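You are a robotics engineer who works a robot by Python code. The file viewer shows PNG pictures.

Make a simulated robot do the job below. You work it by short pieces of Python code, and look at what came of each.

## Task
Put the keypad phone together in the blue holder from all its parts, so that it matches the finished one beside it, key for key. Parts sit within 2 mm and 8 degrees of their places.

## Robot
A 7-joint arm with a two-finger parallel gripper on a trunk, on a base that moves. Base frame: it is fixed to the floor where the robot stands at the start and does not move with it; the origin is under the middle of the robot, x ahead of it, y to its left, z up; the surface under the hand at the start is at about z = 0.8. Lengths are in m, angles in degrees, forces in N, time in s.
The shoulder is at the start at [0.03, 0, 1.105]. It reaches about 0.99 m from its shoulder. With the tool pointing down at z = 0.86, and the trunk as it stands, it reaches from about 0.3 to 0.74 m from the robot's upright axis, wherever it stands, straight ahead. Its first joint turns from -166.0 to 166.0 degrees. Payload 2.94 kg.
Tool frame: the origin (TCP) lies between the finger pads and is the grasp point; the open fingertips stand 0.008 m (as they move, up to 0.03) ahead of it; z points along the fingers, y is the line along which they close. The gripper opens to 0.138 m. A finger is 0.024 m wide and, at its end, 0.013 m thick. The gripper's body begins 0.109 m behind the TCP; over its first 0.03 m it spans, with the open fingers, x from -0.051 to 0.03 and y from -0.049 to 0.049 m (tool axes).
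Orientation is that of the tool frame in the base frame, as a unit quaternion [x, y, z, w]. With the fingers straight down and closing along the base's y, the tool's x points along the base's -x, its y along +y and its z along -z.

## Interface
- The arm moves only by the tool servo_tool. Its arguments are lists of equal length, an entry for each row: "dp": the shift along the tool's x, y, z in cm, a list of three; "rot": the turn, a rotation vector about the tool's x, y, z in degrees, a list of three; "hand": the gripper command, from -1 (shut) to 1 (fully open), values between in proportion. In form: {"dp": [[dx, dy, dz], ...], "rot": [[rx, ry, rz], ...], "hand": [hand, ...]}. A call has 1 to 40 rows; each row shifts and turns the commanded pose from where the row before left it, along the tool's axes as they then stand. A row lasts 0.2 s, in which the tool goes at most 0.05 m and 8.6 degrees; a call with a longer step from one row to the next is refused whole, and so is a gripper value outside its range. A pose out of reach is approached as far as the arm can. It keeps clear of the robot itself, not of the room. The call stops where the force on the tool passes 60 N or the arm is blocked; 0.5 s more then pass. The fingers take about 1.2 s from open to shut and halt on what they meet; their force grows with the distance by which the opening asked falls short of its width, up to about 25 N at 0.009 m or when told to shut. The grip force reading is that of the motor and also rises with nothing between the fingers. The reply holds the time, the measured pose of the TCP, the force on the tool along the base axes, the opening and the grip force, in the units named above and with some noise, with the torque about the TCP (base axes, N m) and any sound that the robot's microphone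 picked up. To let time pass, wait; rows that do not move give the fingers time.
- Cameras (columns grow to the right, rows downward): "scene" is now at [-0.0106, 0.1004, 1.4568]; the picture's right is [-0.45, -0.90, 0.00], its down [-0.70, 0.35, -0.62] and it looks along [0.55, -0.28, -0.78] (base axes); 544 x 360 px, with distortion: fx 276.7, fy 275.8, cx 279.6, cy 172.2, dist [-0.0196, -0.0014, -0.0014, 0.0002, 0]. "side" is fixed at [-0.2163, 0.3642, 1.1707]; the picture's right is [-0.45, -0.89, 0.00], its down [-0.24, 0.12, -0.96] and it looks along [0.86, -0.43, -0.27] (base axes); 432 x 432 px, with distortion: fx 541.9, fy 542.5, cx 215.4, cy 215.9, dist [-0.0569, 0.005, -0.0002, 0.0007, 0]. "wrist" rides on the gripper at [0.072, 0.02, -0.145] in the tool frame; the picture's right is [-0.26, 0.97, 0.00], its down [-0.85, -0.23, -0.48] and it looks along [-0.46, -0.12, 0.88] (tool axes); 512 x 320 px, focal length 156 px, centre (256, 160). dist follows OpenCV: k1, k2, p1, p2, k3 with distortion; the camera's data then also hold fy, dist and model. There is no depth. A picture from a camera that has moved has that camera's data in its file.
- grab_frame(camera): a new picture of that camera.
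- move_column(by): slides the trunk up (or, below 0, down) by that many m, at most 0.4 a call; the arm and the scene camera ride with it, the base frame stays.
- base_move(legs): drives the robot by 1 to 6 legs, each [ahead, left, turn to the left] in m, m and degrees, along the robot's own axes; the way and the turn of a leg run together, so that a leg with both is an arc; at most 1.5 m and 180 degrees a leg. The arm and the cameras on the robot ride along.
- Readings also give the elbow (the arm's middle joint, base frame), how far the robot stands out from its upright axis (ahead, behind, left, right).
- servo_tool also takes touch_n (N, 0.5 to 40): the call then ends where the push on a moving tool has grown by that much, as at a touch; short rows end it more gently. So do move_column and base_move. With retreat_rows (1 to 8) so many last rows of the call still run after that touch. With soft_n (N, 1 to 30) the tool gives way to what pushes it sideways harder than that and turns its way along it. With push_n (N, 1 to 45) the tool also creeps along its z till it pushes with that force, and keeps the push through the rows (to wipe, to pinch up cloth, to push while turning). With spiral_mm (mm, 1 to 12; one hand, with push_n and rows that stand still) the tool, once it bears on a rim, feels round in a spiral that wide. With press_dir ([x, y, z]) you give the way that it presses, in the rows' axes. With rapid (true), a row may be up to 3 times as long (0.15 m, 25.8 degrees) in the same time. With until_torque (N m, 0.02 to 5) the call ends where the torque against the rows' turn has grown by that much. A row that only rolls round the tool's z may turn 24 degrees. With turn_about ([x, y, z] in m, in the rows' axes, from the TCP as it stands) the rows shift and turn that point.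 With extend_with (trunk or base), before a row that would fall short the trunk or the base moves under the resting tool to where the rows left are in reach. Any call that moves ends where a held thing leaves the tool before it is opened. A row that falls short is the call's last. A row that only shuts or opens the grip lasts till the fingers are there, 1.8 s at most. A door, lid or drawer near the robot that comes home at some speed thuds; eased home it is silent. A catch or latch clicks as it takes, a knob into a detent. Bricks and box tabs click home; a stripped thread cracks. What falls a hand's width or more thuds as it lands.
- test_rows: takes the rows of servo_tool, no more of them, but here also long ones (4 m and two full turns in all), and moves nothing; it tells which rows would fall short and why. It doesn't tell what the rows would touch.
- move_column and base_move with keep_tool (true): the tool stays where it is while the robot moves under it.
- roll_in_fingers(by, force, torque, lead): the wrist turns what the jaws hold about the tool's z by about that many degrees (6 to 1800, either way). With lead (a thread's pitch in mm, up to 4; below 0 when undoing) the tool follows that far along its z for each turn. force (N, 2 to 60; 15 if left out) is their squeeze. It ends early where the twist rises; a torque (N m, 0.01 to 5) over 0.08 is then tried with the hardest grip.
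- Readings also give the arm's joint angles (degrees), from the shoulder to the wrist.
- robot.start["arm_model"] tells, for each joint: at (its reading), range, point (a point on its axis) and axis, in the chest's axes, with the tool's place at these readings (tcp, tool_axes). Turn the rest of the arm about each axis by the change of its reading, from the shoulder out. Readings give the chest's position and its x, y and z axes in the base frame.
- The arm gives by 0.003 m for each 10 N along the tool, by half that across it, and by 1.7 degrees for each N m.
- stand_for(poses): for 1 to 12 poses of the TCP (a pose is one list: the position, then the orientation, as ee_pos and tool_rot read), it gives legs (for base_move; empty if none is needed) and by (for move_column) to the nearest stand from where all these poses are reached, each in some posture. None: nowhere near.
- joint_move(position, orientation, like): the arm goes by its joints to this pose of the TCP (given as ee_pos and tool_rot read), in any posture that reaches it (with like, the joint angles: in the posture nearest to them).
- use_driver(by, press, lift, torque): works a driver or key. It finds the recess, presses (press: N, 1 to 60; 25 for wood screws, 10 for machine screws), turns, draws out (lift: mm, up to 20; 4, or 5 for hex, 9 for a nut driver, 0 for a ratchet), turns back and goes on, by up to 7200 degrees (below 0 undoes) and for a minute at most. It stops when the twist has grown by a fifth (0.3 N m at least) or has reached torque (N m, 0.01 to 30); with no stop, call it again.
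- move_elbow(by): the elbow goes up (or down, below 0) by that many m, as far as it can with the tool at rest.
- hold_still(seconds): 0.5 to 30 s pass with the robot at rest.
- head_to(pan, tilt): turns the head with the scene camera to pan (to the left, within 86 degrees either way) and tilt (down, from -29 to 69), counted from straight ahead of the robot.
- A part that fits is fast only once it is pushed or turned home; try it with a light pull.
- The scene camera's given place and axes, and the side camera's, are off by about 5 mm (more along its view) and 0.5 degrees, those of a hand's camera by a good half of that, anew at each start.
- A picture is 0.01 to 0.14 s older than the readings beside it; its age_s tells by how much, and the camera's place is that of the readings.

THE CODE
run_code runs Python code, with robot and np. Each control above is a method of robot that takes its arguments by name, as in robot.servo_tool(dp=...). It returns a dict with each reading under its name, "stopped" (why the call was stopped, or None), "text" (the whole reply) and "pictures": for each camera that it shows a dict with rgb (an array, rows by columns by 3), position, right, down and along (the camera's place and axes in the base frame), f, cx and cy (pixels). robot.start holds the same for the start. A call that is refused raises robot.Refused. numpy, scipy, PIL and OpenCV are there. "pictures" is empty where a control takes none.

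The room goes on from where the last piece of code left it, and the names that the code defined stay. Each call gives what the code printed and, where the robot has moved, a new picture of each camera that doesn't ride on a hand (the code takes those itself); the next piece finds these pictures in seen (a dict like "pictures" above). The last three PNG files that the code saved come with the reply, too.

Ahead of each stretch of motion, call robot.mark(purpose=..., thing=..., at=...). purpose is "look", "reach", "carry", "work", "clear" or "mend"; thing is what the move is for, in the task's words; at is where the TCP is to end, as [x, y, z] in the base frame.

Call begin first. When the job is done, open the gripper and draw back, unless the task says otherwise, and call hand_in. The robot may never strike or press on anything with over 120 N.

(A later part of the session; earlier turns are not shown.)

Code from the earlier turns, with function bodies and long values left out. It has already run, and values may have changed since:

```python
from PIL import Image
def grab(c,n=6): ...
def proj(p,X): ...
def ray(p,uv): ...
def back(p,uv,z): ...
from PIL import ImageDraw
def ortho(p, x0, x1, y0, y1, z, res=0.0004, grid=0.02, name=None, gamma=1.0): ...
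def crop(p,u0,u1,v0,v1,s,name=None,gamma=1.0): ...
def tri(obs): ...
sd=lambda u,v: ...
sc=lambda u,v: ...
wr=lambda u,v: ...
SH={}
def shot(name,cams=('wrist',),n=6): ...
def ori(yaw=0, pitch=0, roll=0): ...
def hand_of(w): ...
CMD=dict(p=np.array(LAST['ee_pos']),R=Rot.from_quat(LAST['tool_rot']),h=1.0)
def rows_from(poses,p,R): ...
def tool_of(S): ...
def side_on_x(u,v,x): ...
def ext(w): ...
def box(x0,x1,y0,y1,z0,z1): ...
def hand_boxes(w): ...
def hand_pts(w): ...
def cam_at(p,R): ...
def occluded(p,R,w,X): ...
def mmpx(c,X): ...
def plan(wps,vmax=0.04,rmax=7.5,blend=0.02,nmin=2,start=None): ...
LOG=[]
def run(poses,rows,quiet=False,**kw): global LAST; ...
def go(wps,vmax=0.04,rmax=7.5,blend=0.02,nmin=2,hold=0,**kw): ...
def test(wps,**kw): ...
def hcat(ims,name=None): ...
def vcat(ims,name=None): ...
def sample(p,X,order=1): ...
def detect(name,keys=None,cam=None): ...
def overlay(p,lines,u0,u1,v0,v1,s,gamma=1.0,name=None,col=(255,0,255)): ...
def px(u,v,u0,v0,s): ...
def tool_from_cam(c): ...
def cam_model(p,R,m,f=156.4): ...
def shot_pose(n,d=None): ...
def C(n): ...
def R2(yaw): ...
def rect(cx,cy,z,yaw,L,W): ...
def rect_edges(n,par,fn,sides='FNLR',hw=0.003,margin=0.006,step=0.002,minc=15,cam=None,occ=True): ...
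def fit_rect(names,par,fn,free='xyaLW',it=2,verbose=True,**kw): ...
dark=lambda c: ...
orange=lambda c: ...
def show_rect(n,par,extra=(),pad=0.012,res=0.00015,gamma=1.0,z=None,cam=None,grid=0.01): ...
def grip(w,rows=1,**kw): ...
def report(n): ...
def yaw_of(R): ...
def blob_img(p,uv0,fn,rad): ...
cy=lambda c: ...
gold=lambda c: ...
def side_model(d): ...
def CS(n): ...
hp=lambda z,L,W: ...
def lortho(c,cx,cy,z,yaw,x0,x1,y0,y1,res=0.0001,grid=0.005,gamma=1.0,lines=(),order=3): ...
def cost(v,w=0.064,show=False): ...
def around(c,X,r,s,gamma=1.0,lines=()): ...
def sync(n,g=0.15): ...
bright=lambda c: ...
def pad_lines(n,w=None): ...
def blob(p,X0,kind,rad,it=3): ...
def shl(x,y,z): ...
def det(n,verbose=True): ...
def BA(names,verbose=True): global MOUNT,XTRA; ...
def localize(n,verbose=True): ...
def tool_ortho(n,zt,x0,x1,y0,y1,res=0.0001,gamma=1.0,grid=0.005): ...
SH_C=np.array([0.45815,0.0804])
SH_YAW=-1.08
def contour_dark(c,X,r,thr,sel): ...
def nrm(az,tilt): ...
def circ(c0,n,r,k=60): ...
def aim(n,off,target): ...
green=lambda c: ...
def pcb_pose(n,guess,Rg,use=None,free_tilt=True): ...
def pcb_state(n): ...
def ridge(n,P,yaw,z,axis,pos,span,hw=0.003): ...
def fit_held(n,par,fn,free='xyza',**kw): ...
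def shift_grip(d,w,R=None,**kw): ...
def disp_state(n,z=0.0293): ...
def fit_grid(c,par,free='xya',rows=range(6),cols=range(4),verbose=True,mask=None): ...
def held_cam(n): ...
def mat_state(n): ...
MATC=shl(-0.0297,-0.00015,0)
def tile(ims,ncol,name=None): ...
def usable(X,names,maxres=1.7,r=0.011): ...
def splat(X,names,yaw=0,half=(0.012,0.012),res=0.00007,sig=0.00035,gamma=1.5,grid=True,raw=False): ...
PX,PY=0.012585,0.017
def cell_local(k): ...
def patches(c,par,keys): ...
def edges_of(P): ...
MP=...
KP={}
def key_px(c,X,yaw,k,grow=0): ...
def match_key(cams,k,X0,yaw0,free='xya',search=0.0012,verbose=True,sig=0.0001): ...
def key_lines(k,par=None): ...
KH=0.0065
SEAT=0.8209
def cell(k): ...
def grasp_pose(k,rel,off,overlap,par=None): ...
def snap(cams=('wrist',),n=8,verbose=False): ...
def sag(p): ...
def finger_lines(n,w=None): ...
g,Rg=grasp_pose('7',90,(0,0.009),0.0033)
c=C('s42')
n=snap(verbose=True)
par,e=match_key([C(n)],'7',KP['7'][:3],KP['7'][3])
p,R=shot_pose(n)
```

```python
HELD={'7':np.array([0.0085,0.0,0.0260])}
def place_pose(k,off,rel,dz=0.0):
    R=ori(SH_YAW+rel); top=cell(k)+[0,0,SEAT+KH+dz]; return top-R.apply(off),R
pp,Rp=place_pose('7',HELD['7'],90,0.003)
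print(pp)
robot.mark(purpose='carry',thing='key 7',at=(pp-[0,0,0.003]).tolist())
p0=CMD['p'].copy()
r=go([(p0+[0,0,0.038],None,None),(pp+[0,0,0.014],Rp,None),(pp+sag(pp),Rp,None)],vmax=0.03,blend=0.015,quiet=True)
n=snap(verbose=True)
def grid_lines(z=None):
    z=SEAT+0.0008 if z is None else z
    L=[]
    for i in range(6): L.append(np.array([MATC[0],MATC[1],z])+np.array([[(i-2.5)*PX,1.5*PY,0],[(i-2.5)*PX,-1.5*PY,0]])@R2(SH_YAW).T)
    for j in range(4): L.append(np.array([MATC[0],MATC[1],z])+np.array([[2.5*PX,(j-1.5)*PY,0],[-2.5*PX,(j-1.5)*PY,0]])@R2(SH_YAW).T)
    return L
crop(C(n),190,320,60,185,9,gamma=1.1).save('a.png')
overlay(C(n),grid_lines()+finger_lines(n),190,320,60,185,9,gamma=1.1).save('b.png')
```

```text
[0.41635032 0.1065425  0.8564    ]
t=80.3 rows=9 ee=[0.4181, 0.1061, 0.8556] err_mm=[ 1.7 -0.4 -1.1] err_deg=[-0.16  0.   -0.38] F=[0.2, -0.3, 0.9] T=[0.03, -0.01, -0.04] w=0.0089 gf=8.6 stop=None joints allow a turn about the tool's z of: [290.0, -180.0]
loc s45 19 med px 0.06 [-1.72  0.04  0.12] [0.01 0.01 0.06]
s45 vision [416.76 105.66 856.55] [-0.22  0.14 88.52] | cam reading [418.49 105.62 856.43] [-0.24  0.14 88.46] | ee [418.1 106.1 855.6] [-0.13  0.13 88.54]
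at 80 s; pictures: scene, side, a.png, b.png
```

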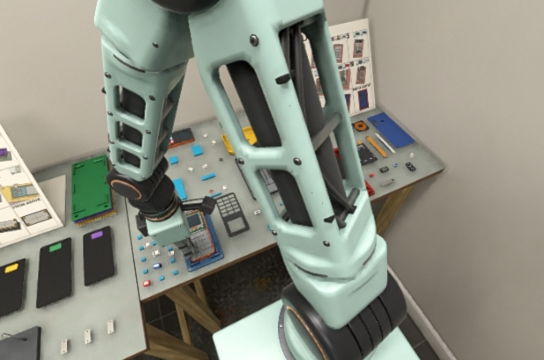

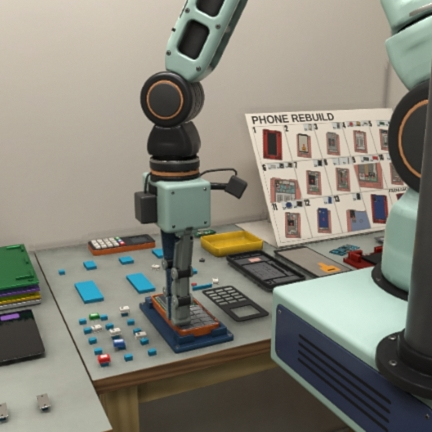

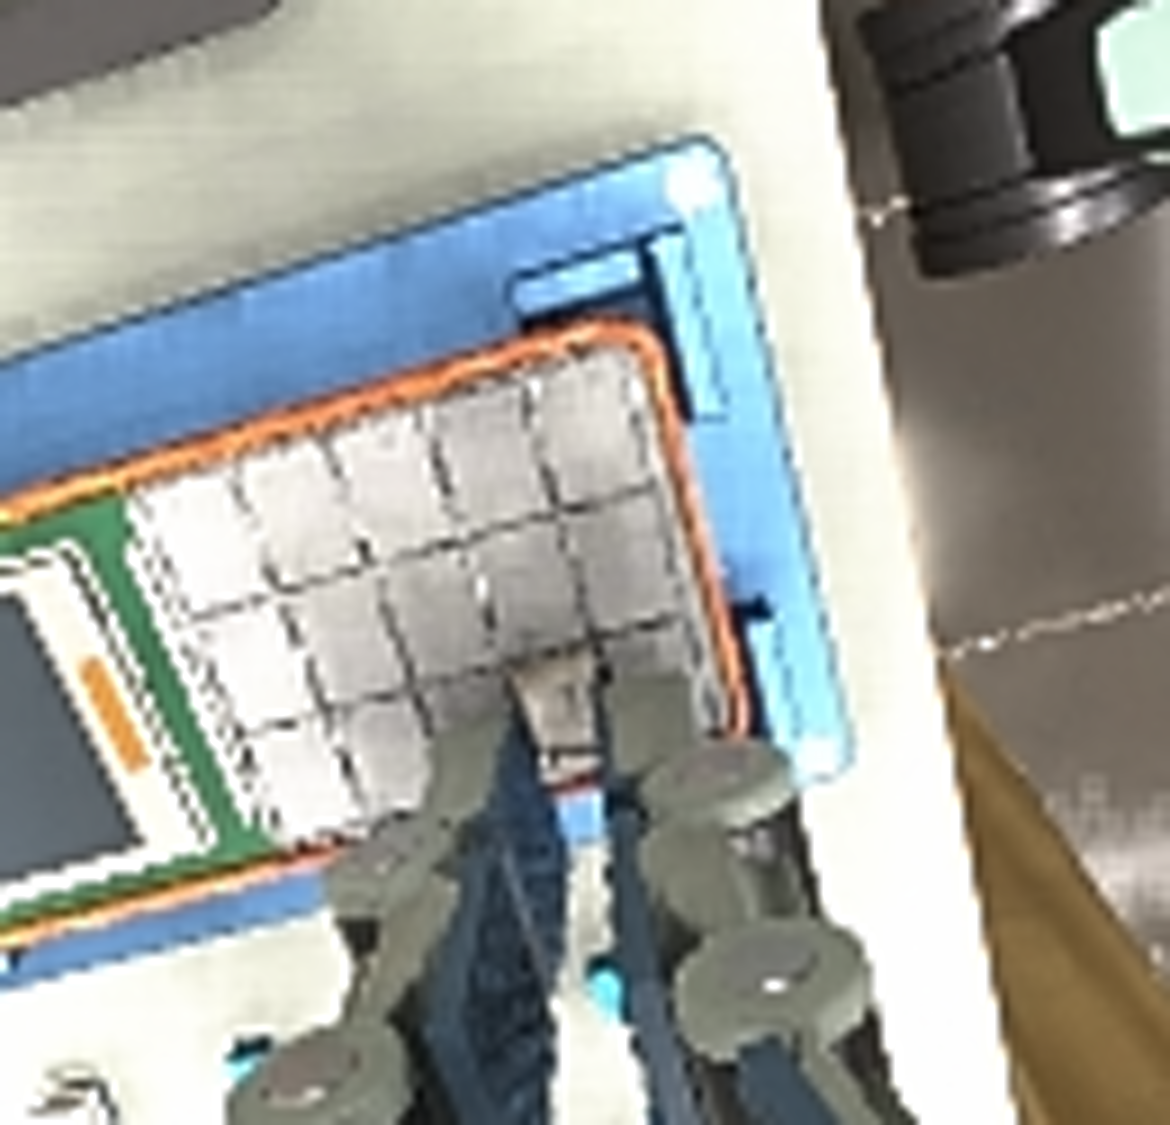

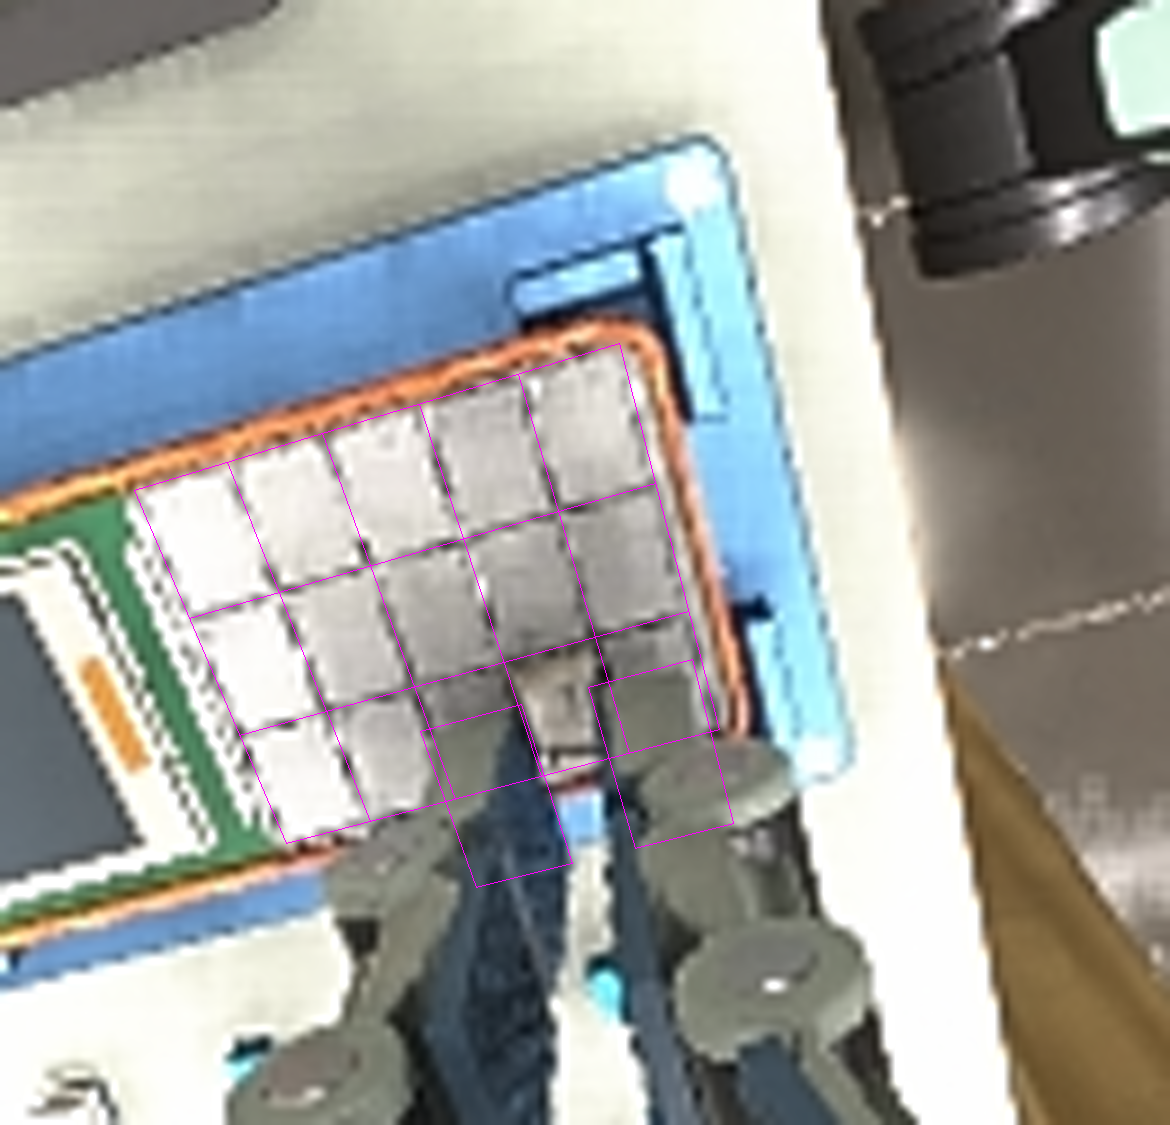

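```python
n='s45'
def occ(n): 
    p,R=shot_pose(n); return lambda X: occluded(p,R,SH[n]['w'],X)
for z in (0.8209,0.8217):
    fit_grid(C(n),np.r_[MATC[:2],z,SH_YAW],mask=occ(n))
print(MATC)
p,R=shot_pose(n)
X0=p+R.apply(HELD['7'])
par,e=match_key([C(n)],'7',X0,-1.5)
print('in tool',(R.inv().apply(par[:3]-p)*1000).round(2),'cell',cell('7'))
hcat([tool_ortho(n,0.026,-0.025,0.005,-0.012,0.012,res=0.00005),tool_ortho('s44',0.026,-0.025,0.005,-0.012,0.012,res=0.00005),tool_ortho(n,0.0317,-0.025,0.005,-0.012,0.012,res=0.00005)]).save('a.png')
```

```text
grid [428.81  81.06 820.9 ] -1.18 n 11 8 mad 0.07
grid [428.59  80.84 821.7 ] -1.12 n 10 8 mad 0.09
[0.42845245 0.08080983 0.        ]
7 [415.75  97.55 830.58] yaw -7.3 rms 0.68 views 1
in tool [ 8.04  0.83 26.  ] cell [0.41619011 0.09804401 0.        ]
at 80 s; pictures: a.png
```

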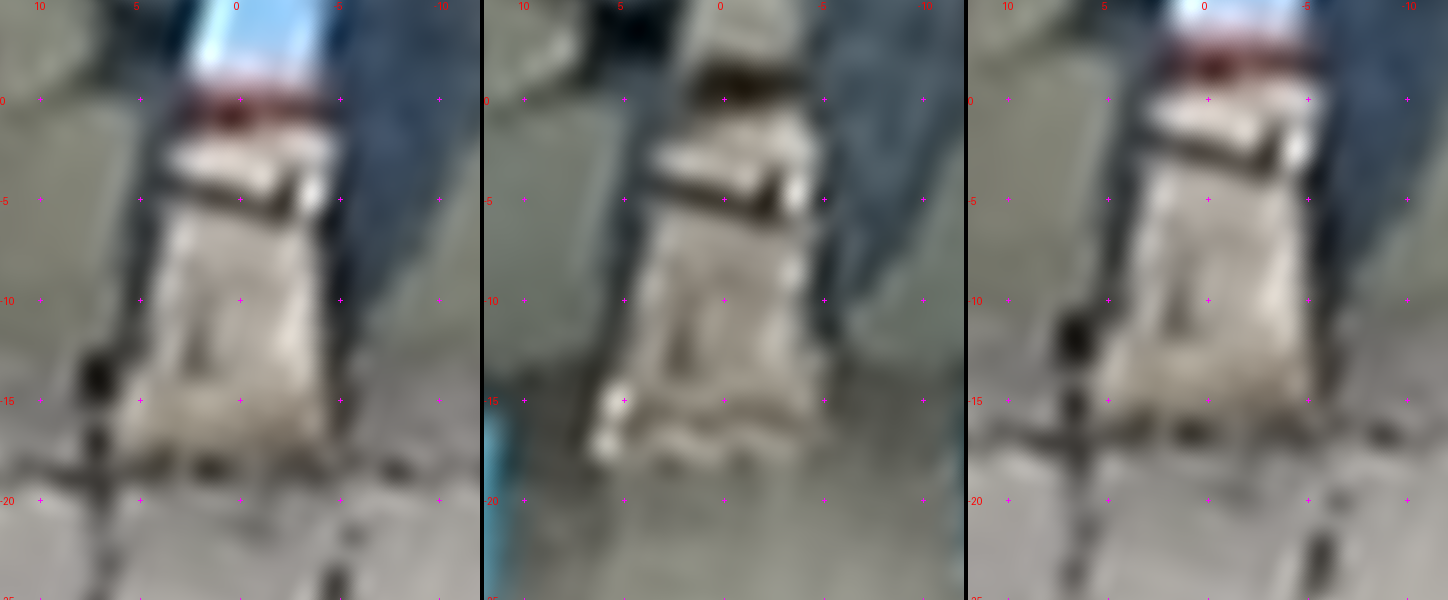

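```python
MATC=np.array([0.42852,0.08083,0])
sync('s45')
xy=aim('s45',HELD['7'],cell('7'))
Rk=CMD['R']
r=go([(np.r_[xy,0.8550],Rk,None),(np.r_[xy,0.8522],Rk,None)],vmax=0.0025,blend=0.0005,touch_n=2,quiet=True)
n=snap(verbose=True)
p,R=shot_pose(n); print('key',((p+R.apply(HELD['7']))*1000).round(2),'cell',(cell('7')*1000).round(2))
hcat([tool_ortho(n,0.026,-0.025,0.005,-0.012,0.012,res=0.00005),tool_ortho(n,0.0317,-0.025,0.005,-0.012,0.012,res=0.00005)]).save('a.png')
```

```text
sync [ 0.41 -0.88 -0.15] [-0.23 -0.05 -0.4 ]
correction mm [-0.31  1.  ]
t=81.5 rows=4 ee=[0.4166, 0.1069, 0.8547] err_mm=[0.1 0.2 2.5] err_deg=[-0.13 -0.15 -0.32] F=[-0.3, 0.0, -0.4] T=[0.02, -0.01, -0.03] w=0.0087 gf=7.8 stop=stopped in row 4: the force on the tool changed by as much as was asked; the commanded pose now lies on the row's line, as far along as the tool got joints allow a turn about the tool's z of: [290.0, -180.0] stopped in row 4: the force on the tool changed by as much as was asked; the commanded pose now lies on the row's line, as far along as the tool got
loc s46 19 med px 0.07 [-1.76  0.34 -0.47] [0.01 0.01 0.01]
s46 vision [416.71 107.6  855.14] [-0.27  0.12 88.48] | cam reading [418.47 107.26 855.61] [-0.29  0.12 88.47] | ee [416.6 106.9 854.7] [-0.25  0.   88.54]
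key [416.53  98.99 829.17] cell [416.26  98.06   0.  ]
at 82 s; pictures: scene, side, a.png
```

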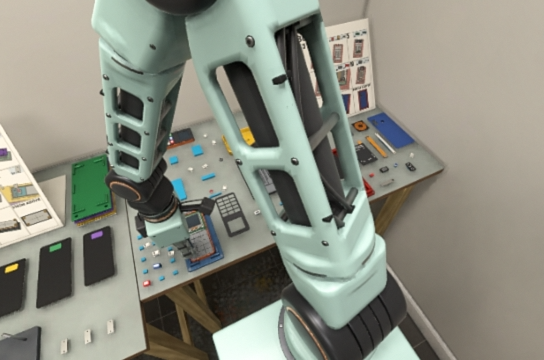

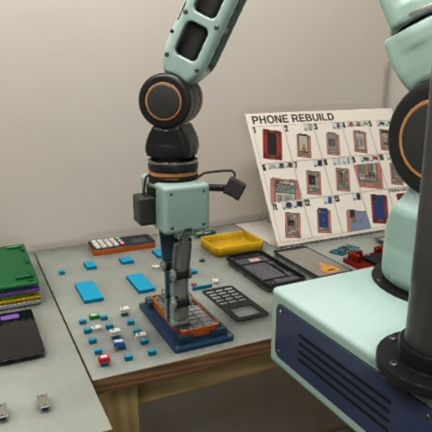

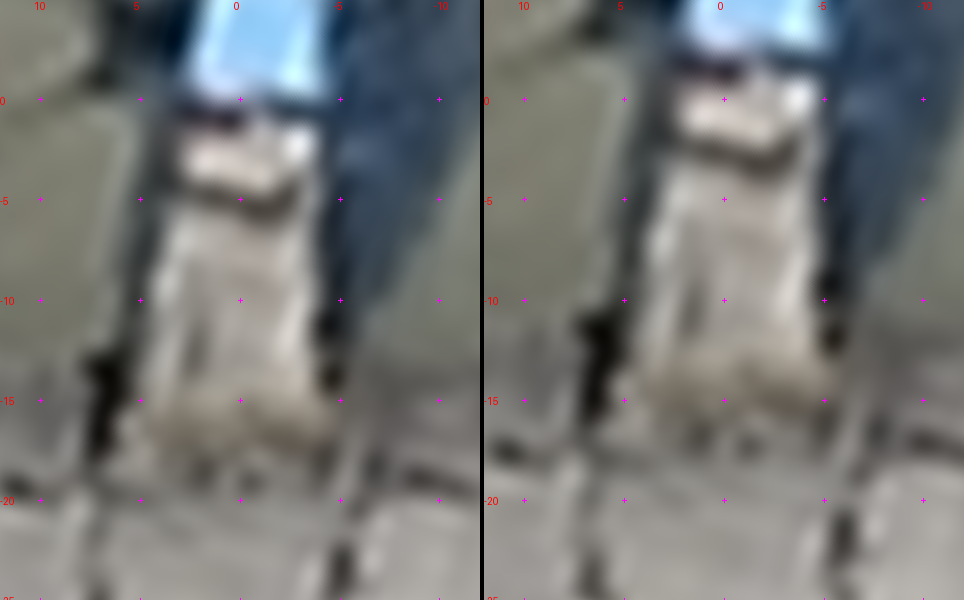

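```python
n='s46'
fit_grid(C(n),np.r_[MATC[:2],0.8217,SH_YAW],mask=occ(n))
ims=[]
for m in ('s45','s46'):
    ims.append(lortho(C(m),MATC[0],MATC[1],0.8217,SH_YAW,-0.036,0.036,-0.032,0.032,res=0.00008,grid=0,gamma=1.3))
hcat(ims).save('a.png')
print([ (k,v['w']) for k,v in SH.items()][-14:])
for l in LOG[-30:]: print(l[0],(l[1]*1000).round(2),(l[3]*1000).round(1),l[5])
```

```text
grid [428.57  81.66 821.7 ] -1.2 n 9 8 mad 0.08
[('s33', 0.0418), ('s34', 0.0473), ('s35', 0.0618), ('s36', 0.053), ('s37', 0.053), ('s38', 0.053), ('s39', 0.053), ('s40', 0.053), ('s41', 0.0578), ('s42', 0.0165), ('s43', 0.0165), ('s44', 0.0089), ('s45', 0.0089), ('s46', 0.0087)]
37.7 [498.06  86.05 856.  ] [499.7  86.7 855.7] [-2.5, 28.6, 23.8, 122.6, -20.9, 32.7, -47.5]
39.6 [498.35  86.21 840.  ] [498.6  85.5 844.2] [-3.3, 30.1, 22.7, 122.7, -22.0, 31.0, -46.6]
40.4 [498.35  86.03 844.65] [500.1  85.4 845.1] [-3.4, 30.2, 22.7, 122.6, -22.0, 31.1, -46.6]
41.0 [498.35  86.03 844.65] [500.1  85.5 845.1] [-3.4, 30.2, 22.7, 122.6, -22.0, 31.1, -46.6]
44.8 [633.05  94.05 836.63] [633.8  93.5 838. ] [-16.4, 42.7, 2.3, 95.3, -2.4, 42.1, 17.6]
45.6 [632.8  93.8 835.8] [632.3  96.9 836.2] [-16.5, 42.9, 2.3, 95.2, -2.4, 42.0, 17.7]
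46.2 [632.8  93.8 835.8] [633.6  93.9 835.6] [-16.4, 43.0, 2.3, 95.0, -2.4, 42.1, 17.6]
48.7 [456.41  80.22 860.15] [456.8  80.3 860.1] [-26.4, 20.4, -0.3, 133.7, -4.9, 22.2, 32.0]
50.3 [456.31  80.25 850.  ] [458.2  80.8 854.4] [-26.3, 21.3, -0.2, 133.6, -5.0, 21.5, 31.6]
50.9 [456.21  80.15 854.11] [456.3  81.7 853.9] [-26.5, 21.2, -0.3, 133.7, -5.1, 21.4, 31.8]
51.5 [456.21  80.59 854.17] [456.3  81.7 853.8] [-26.5, 21.2, -0.3, 133.7, -5.0, 21.4, 31.8]
54.6 [758.45  78.89 837.6 ] [758.9  79.2 837.6] [-13.0, 59.3, 0.8, 61.3, -0.9, 59.2, 17.8]
55.4 [758.2  79.1 837.4] [758.9  79.  837.8] [-13.0, 59.3, 0.8, 61.4, -0.9, 59.2, 17.8]
58.0 [500.14  80.13 858.02] [500.   79.4 855.9] [-22.6, 25.3, 0.4, 125.2, -3.4, 27.0, 26.6]
59.5 [499.8   80.14 850.5 ] [500.6  80.1 855.2] [-22.6, 25.6, 0.4, 125.1, -3.4, 26.7, 26.7]
60.1 [499.91  80.35 854.19] [500.5  80.1 855.2] [-22.6, 25.6, 0.4, 125.1, -3.4, 26.7, 26.7]
60.9 [499.88  80.31 854.24] [499.9  80.3 853.5] [-22.7, 25.5, 0.4, 125.4, -3.4, 26.5, 26.7]
61.5 [499.4   80.06 854.1 ] [499.7  80.3 853.5] [-22.7, 25.5, 0.4, 125.4, -3.4, 26.5, 26.7]
64.4 [759.77   3.68 835.73] [759.7   3.6 836.1] [-5.4, 57.4, 2.4, 65.6, -2.4, 57.0, 3.1]
65.3 [759.16   3.75 835.18] [759.6   3.2 834.5] [-5.4, 57.5, 2.4, 65.7, -2.5, 56.8, 3.1]
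68.5 [438.26  80.85 859.48] [439.9  82.  858.7] [-29.4, 18.8, -1.4, 136.8, -6.1, 20.4, 35.0]
70.0 [438.23  80.97 850.5 ] [437.4  81.9 854.8] [-29.5, 19.4, -1.4, 137.0, -6.2, 19.5, 35.2]
71.2 [438.17  80.82 851.  ] [439.5  80.1 854.2] [-29.4, 19.5, -1.5, 137.0, -6.2, 19.4, 35.1]
71.9 [438.02  80.78 854.2 ] [439.5  80.1 854.2] [-29.4, 19.5, -1.4, 137.0, -6.2, 19.4, 35.1]
72.7 [438.02  80.78 854.2 ] [439.5  80.2 854.2] [-29.4, 19.5, -1.4, 137.0, -6.2, 19.4, 35.1]
76.1 [442.16 236.27 838.67] [442.1 235.2 838.3] [-26.8, 34.4, 21.6, 115.6, -22.6, 33.7, -21.5]
77.2 [442.16 236.27 830.67] [442.6 236.8 830.6] [-27.2, 35.4, 20.9, 115.6, -23.2, 32.8, -21.1]
78.2 [442.16 236.27 830.67] [442.8 235.5 831.5] [-26.8, 35.4, 21.3, 115.5, -22.8, 33.0, -21.5]
80.3 [416.35 106.54 856.69] [418.1 106.1 855.6] [-9.7, 21.9, 24.1, 134.7, -20.3, 26.6, -38.0]
81.5 [416.45 106.67 852.2 ] [416.6 106.9 854.7] [-10.4, 22.2, 23.8, 134.5, -20.8, 26.5, -37.3]
at 82 s; pictures: a.png
```

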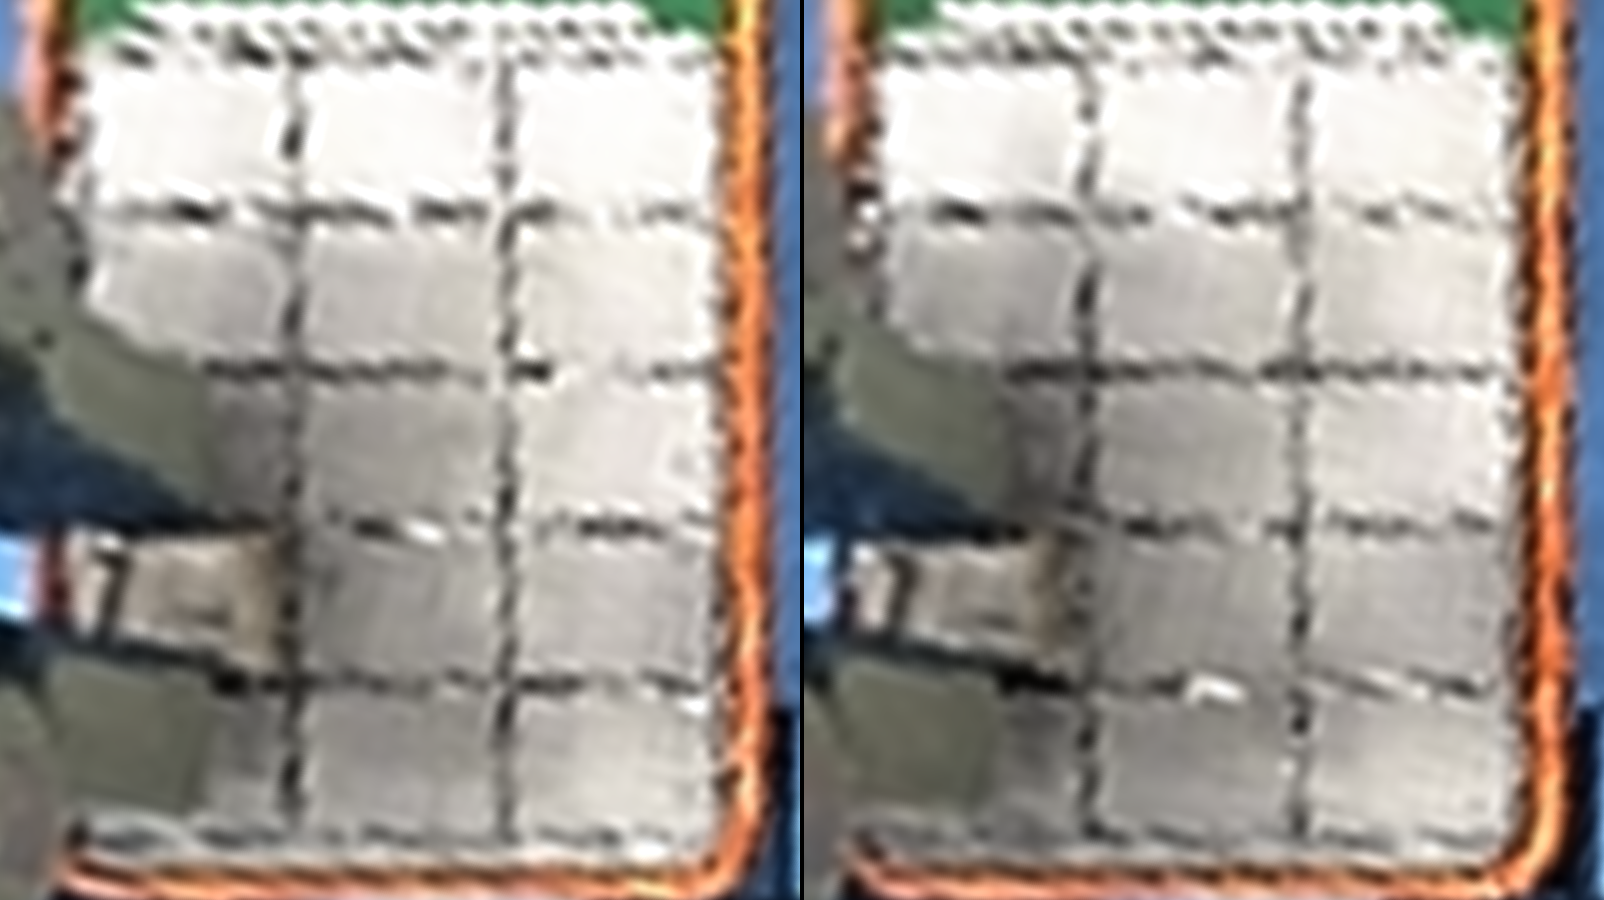

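```python
for m in ('s40','s41','s42','s45','s46'):
    try: print(m,end=' '); fit_grid(C(m),np.r_[MATC[:2],0.8217,SH_YAW],free='xyza',mask=occ(m))
    except Exception as e: print(e)
ims=[]
for m in ('s45','s46'):
    ims.append(lortho(C(m),SH_C[0],SH_C[1],0.822,SH_YAW,-0.07,0.07,-0.036,0.036,res=0.00013,grid=0.01,gamma=1.5))
hcat(ims).save('a.png')
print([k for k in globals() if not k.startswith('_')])
```

```text
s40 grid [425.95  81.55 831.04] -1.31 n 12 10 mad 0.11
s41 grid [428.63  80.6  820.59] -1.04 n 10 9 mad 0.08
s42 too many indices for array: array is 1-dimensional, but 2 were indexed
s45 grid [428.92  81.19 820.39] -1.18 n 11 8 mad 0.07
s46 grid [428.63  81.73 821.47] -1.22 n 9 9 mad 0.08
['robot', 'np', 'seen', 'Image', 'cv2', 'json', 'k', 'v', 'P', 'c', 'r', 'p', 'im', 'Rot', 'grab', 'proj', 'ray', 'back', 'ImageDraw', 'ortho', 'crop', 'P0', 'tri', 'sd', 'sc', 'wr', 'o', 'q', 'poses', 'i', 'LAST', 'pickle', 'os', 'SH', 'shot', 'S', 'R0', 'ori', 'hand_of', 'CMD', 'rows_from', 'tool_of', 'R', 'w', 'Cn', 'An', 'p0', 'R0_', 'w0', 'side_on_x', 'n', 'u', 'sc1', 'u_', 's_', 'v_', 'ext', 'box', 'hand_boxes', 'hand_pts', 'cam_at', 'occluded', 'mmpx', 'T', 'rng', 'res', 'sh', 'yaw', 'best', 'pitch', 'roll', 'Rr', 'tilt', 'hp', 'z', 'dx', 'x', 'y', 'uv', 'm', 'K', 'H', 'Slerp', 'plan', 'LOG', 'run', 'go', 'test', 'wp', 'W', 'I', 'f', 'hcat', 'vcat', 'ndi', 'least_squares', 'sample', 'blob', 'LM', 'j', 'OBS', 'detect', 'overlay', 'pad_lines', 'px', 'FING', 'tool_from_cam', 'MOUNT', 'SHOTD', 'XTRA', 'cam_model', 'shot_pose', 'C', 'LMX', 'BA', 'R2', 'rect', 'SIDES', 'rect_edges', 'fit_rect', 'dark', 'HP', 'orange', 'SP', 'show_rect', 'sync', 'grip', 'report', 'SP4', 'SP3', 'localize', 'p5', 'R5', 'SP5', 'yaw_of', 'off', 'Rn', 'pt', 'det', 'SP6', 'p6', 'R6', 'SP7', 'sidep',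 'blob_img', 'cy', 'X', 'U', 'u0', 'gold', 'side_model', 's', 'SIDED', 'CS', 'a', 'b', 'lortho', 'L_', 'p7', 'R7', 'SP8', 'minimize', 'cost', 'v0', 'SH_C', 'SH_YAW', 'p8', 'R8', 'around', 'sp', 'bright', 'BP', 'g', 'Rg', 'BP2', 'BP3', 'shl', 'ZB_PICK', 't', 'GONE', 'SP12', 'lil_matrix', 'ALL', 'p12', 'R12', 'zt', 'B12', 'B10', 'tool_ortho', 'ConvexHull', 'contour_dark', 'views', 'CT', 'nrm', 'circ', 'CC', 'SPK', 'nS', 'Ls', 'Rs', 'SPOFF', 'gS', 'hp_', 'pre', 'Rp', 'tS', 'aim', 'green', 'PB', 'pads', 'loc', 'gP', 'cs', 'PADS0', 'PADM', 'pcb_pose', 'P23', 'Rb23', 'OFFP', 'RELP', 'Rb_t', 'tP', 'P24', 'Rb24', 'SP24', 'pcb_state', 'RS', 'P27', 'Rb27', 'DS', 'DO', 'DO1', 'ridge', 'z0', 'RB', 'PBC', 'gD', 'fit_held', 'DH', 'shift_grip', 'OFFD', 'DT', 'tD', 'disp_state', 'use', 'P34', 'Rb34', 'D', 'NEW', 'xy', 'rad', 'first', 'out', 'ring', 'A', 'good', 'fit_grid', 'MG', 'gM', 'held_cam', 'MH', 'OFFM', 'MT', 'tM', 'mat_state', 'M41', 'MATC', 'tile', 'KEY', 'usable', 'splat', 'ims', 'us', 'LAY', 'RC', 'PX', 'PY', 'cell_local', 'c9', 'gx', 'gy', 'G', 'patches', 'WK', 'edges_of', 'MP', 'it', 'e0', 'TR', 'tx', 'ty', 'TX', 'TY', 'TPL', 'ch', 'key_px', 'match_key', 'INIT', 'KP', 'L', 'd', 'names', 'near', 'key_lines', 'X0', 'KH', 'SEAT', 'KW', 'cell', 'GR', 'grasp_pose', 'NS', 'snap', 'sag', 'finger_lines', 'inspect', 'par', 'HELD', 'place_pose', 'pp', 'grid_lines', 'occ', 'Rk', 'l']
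at 82 s; pictures: a.png
```

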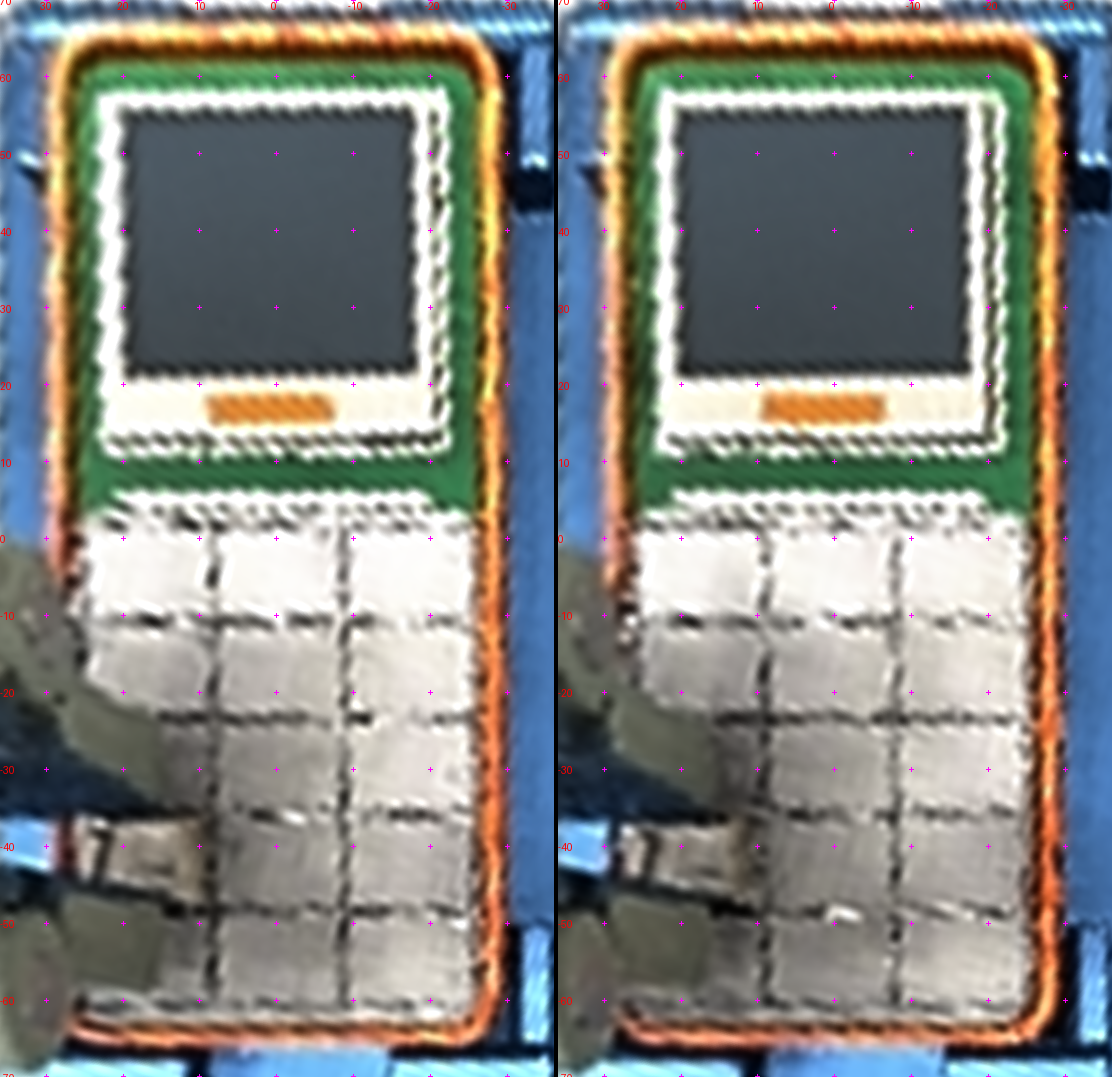

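```python
ims=[]
for m in ('s28','s29','s35','s36'):
    c=C(m); print(m,c['position'].round(3))
    # vertical plane at the near long side of the finished phone
    Rf=R2(MP[3]); ctr=MP[:3]
    a=np.arange(-0.03,0.09,0.0001); zz=np.arange(0.822,0.795,-0.0001)
    A_,Z_=np.meshgrid(a,zz)
    X=np.array([ctr[0],ctr[1],0])+np.stack([A_,0*A_-0.029,0*A_],-1)@Rf.T; X[...,2]=Z_
    im=sample(c,X,3)
    I=Image.fromarray((255*(np.clip(im,0,255)/255)**1.0).astype(np.uint8)); d=ImageDraw.Draw(I)
    for z in np.arange(0.796,0.822,0.002):
        d.text((0,(0.822-z)/0.0001-5),f'{z*1000:.0f}',fill=(255,0,0))
        for u in range(30,1200,100): d.line([u,(0.822-z)/0.0001,u+5,(0.822-z)/0.0001],fill=(0,255,255))
    ims.append(I)
vcat(ims).save('a.png')
around(C('s29'),MP[:3]+[0,-0.02,0],70,8).save('b.png')
```

```text
s28 [0.687 0.106 0.982]
s29 [0.687 0.106 0.982]
s35 [0.685 0.019 0.98 ]
s36 [0.685 0.018 0.979]
at 82 s; pictures: a.png, b.png
```

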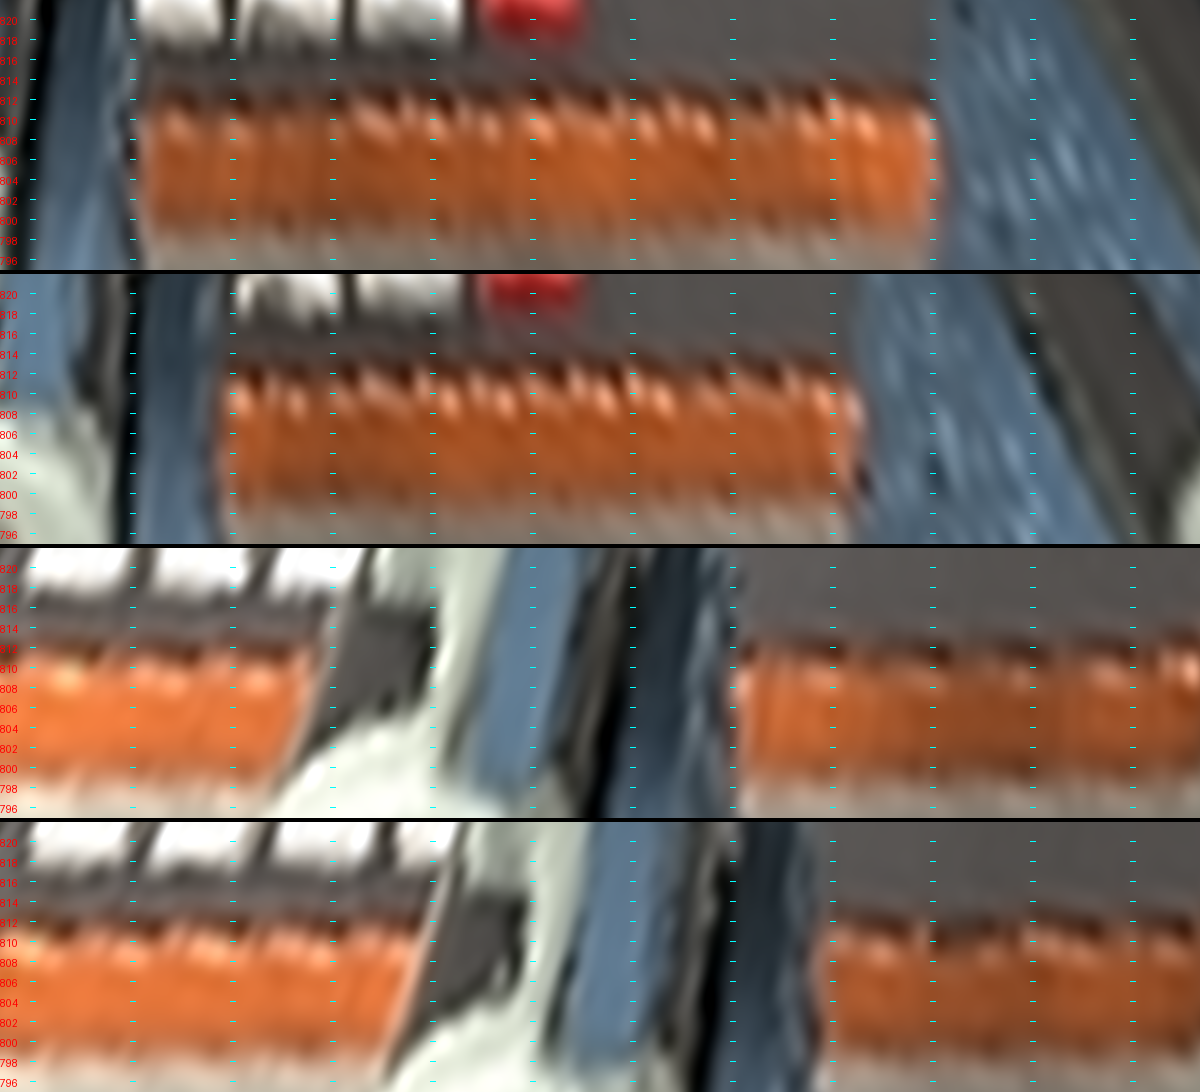

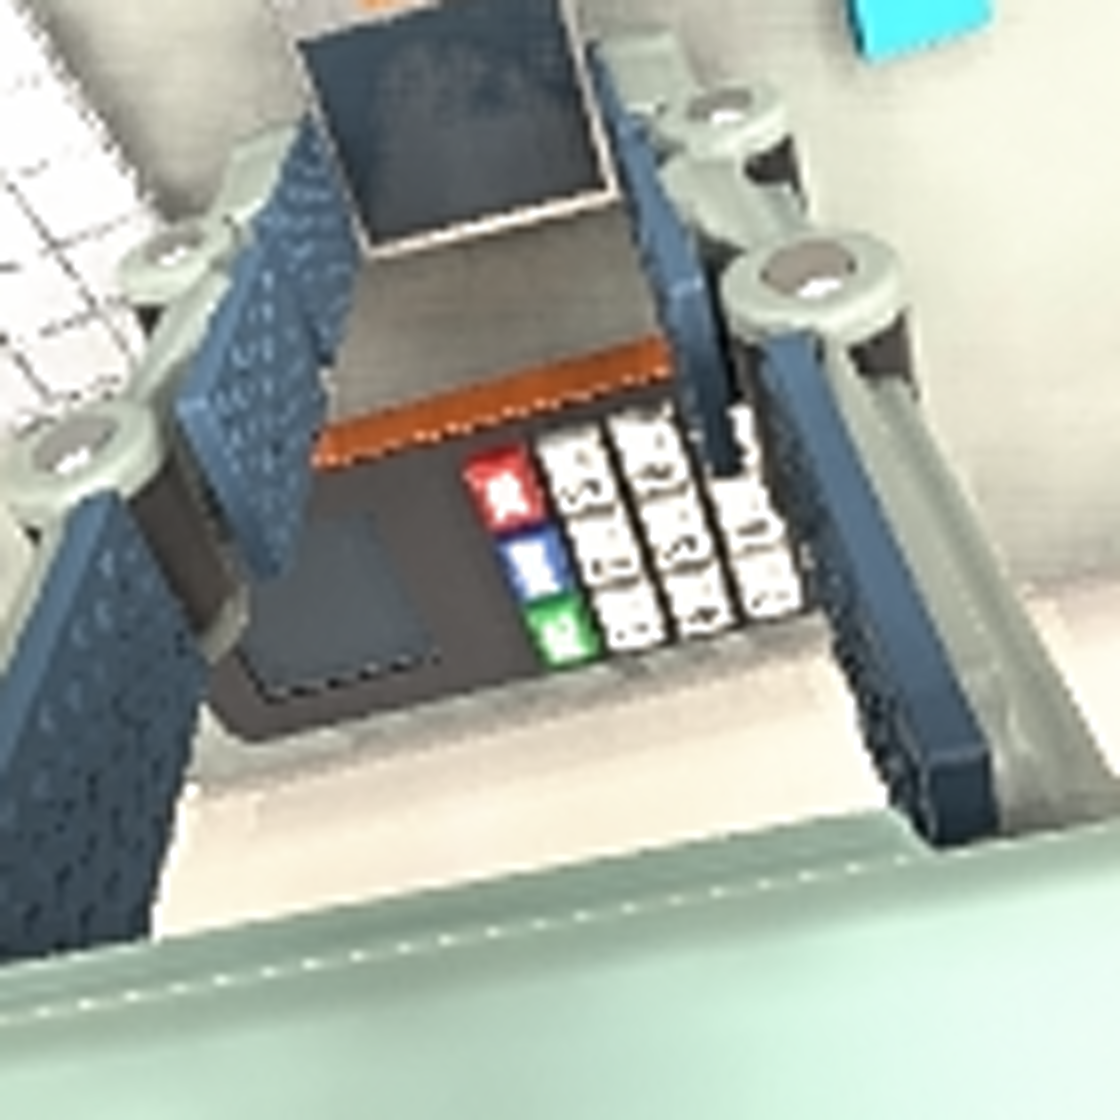

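```python
sync('s46')
def slide(d,n=2,hold=2,push=2.5,**kw):
    p0=CMD['p'].copy(); poses=[(p0+np.array(d)*(i+1)/n,CMD['R'],CMD['h']) for i in range(n)]; poses+=[poses[-1]]*hold
    return run(poses,rows_from(poses,CMD['p'],CMD['R']),quiet=True,push_n=push,**kw)
r=slide([-0.0001,-0.0005,0])
n=snap(verbose=True)
p,R=shot_pose(n); M=fit_grid(C(n),np.r_[MATC[:2],0.8217,SH_YAW],mask=occ(n))
print('key',((p+R.apply(HELD['7']))*1000).round(2),'cell',((M[:3]+R2(M[3])@cell_local('7'))*1000).round(2))
hcat([tool_ortho(m,0.026,-0.025,0.005,-0.012,0.012,res=0.00005) for m in('s45','s46',n)]).save('a.png')
```

```text
sync [0.11 0.7  0.44] [-0.22 -0.09 -0.38]
t=82.5 rows=4 ee=[0.4161, 0.106, 0.8545] err_mm=[-0.5 -1.1 -0.6] err_deg=[-0.1  -0.14 -0.26] F=[0.1, 1.1, 0.5] T=[-0.03, 0.03, -0.03] w=0.0087 gf=8.6 stop=None mean force: [-0.75, 0.39, 2.35] joints allow a turn about the tool's z of: [290.0, -180.0]
loc s47 19 med px 0.08 [-0.53  0.13 -0.1 ] [ 0. -0.  0.]
s47 vision [416.32 107.14 854.28] [-0.31  0.15 88.48] | cam reading [416.85 107.   854.38] [-0.3   0.15 88.48] | ee [416.1 106.  854.5] [-0.25  0.   88.54]
grid [428.51  81.35 821.7 ] -1.0 n 11 7 mad 0.09
key [416.14  98.51 828.32] cell [416.22  98.57 821.7 ]
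at 83 s; pictures: scene, side, a.png
```

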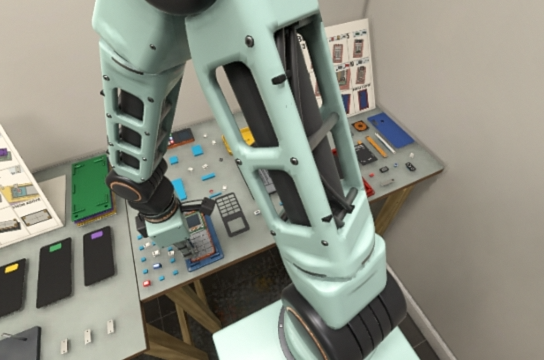

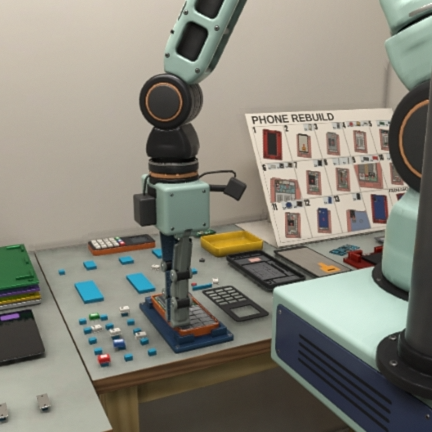

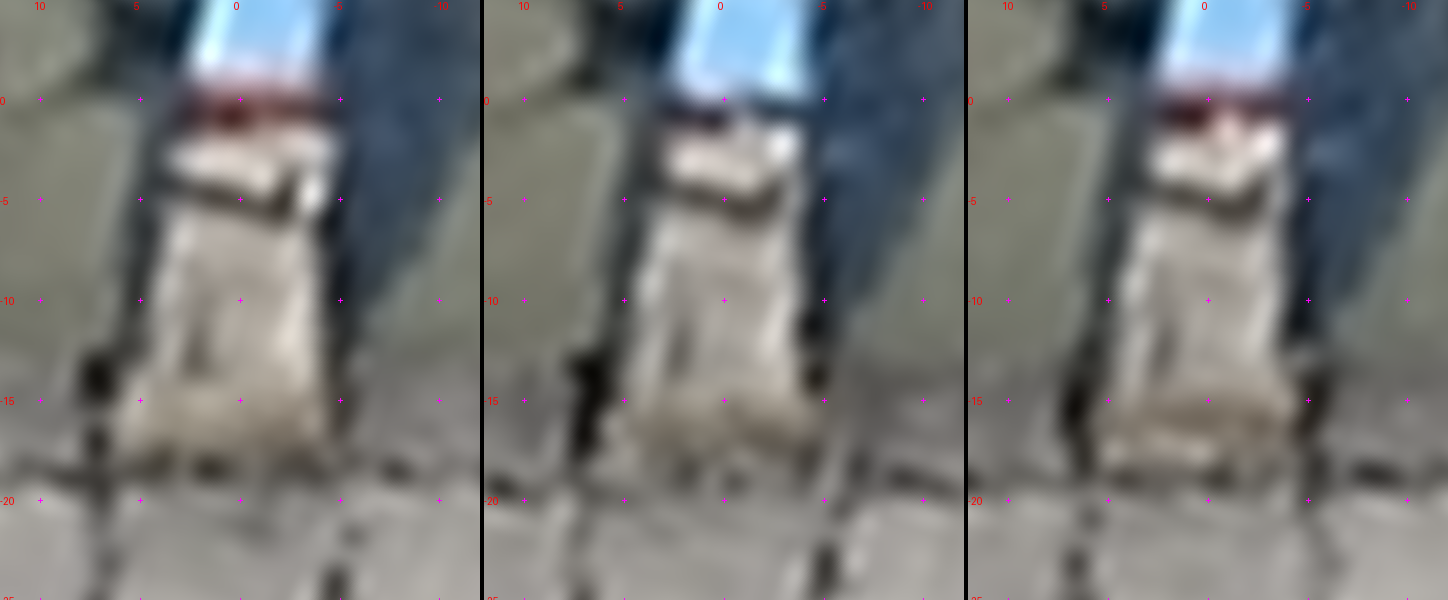

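```python
ims=[]
for m,z in (('s42',0.805),('s41',0.805),('s42',0.809),('s41',0.809)):
    ims.append(ortho(C(m),0.375,0.56,0.10,0.17,z,res=0.0002,grid=0.01,gamma=1.3))
hcat(ims).save('a.png')
```

```text
at 83 s; pictures: a.png
```

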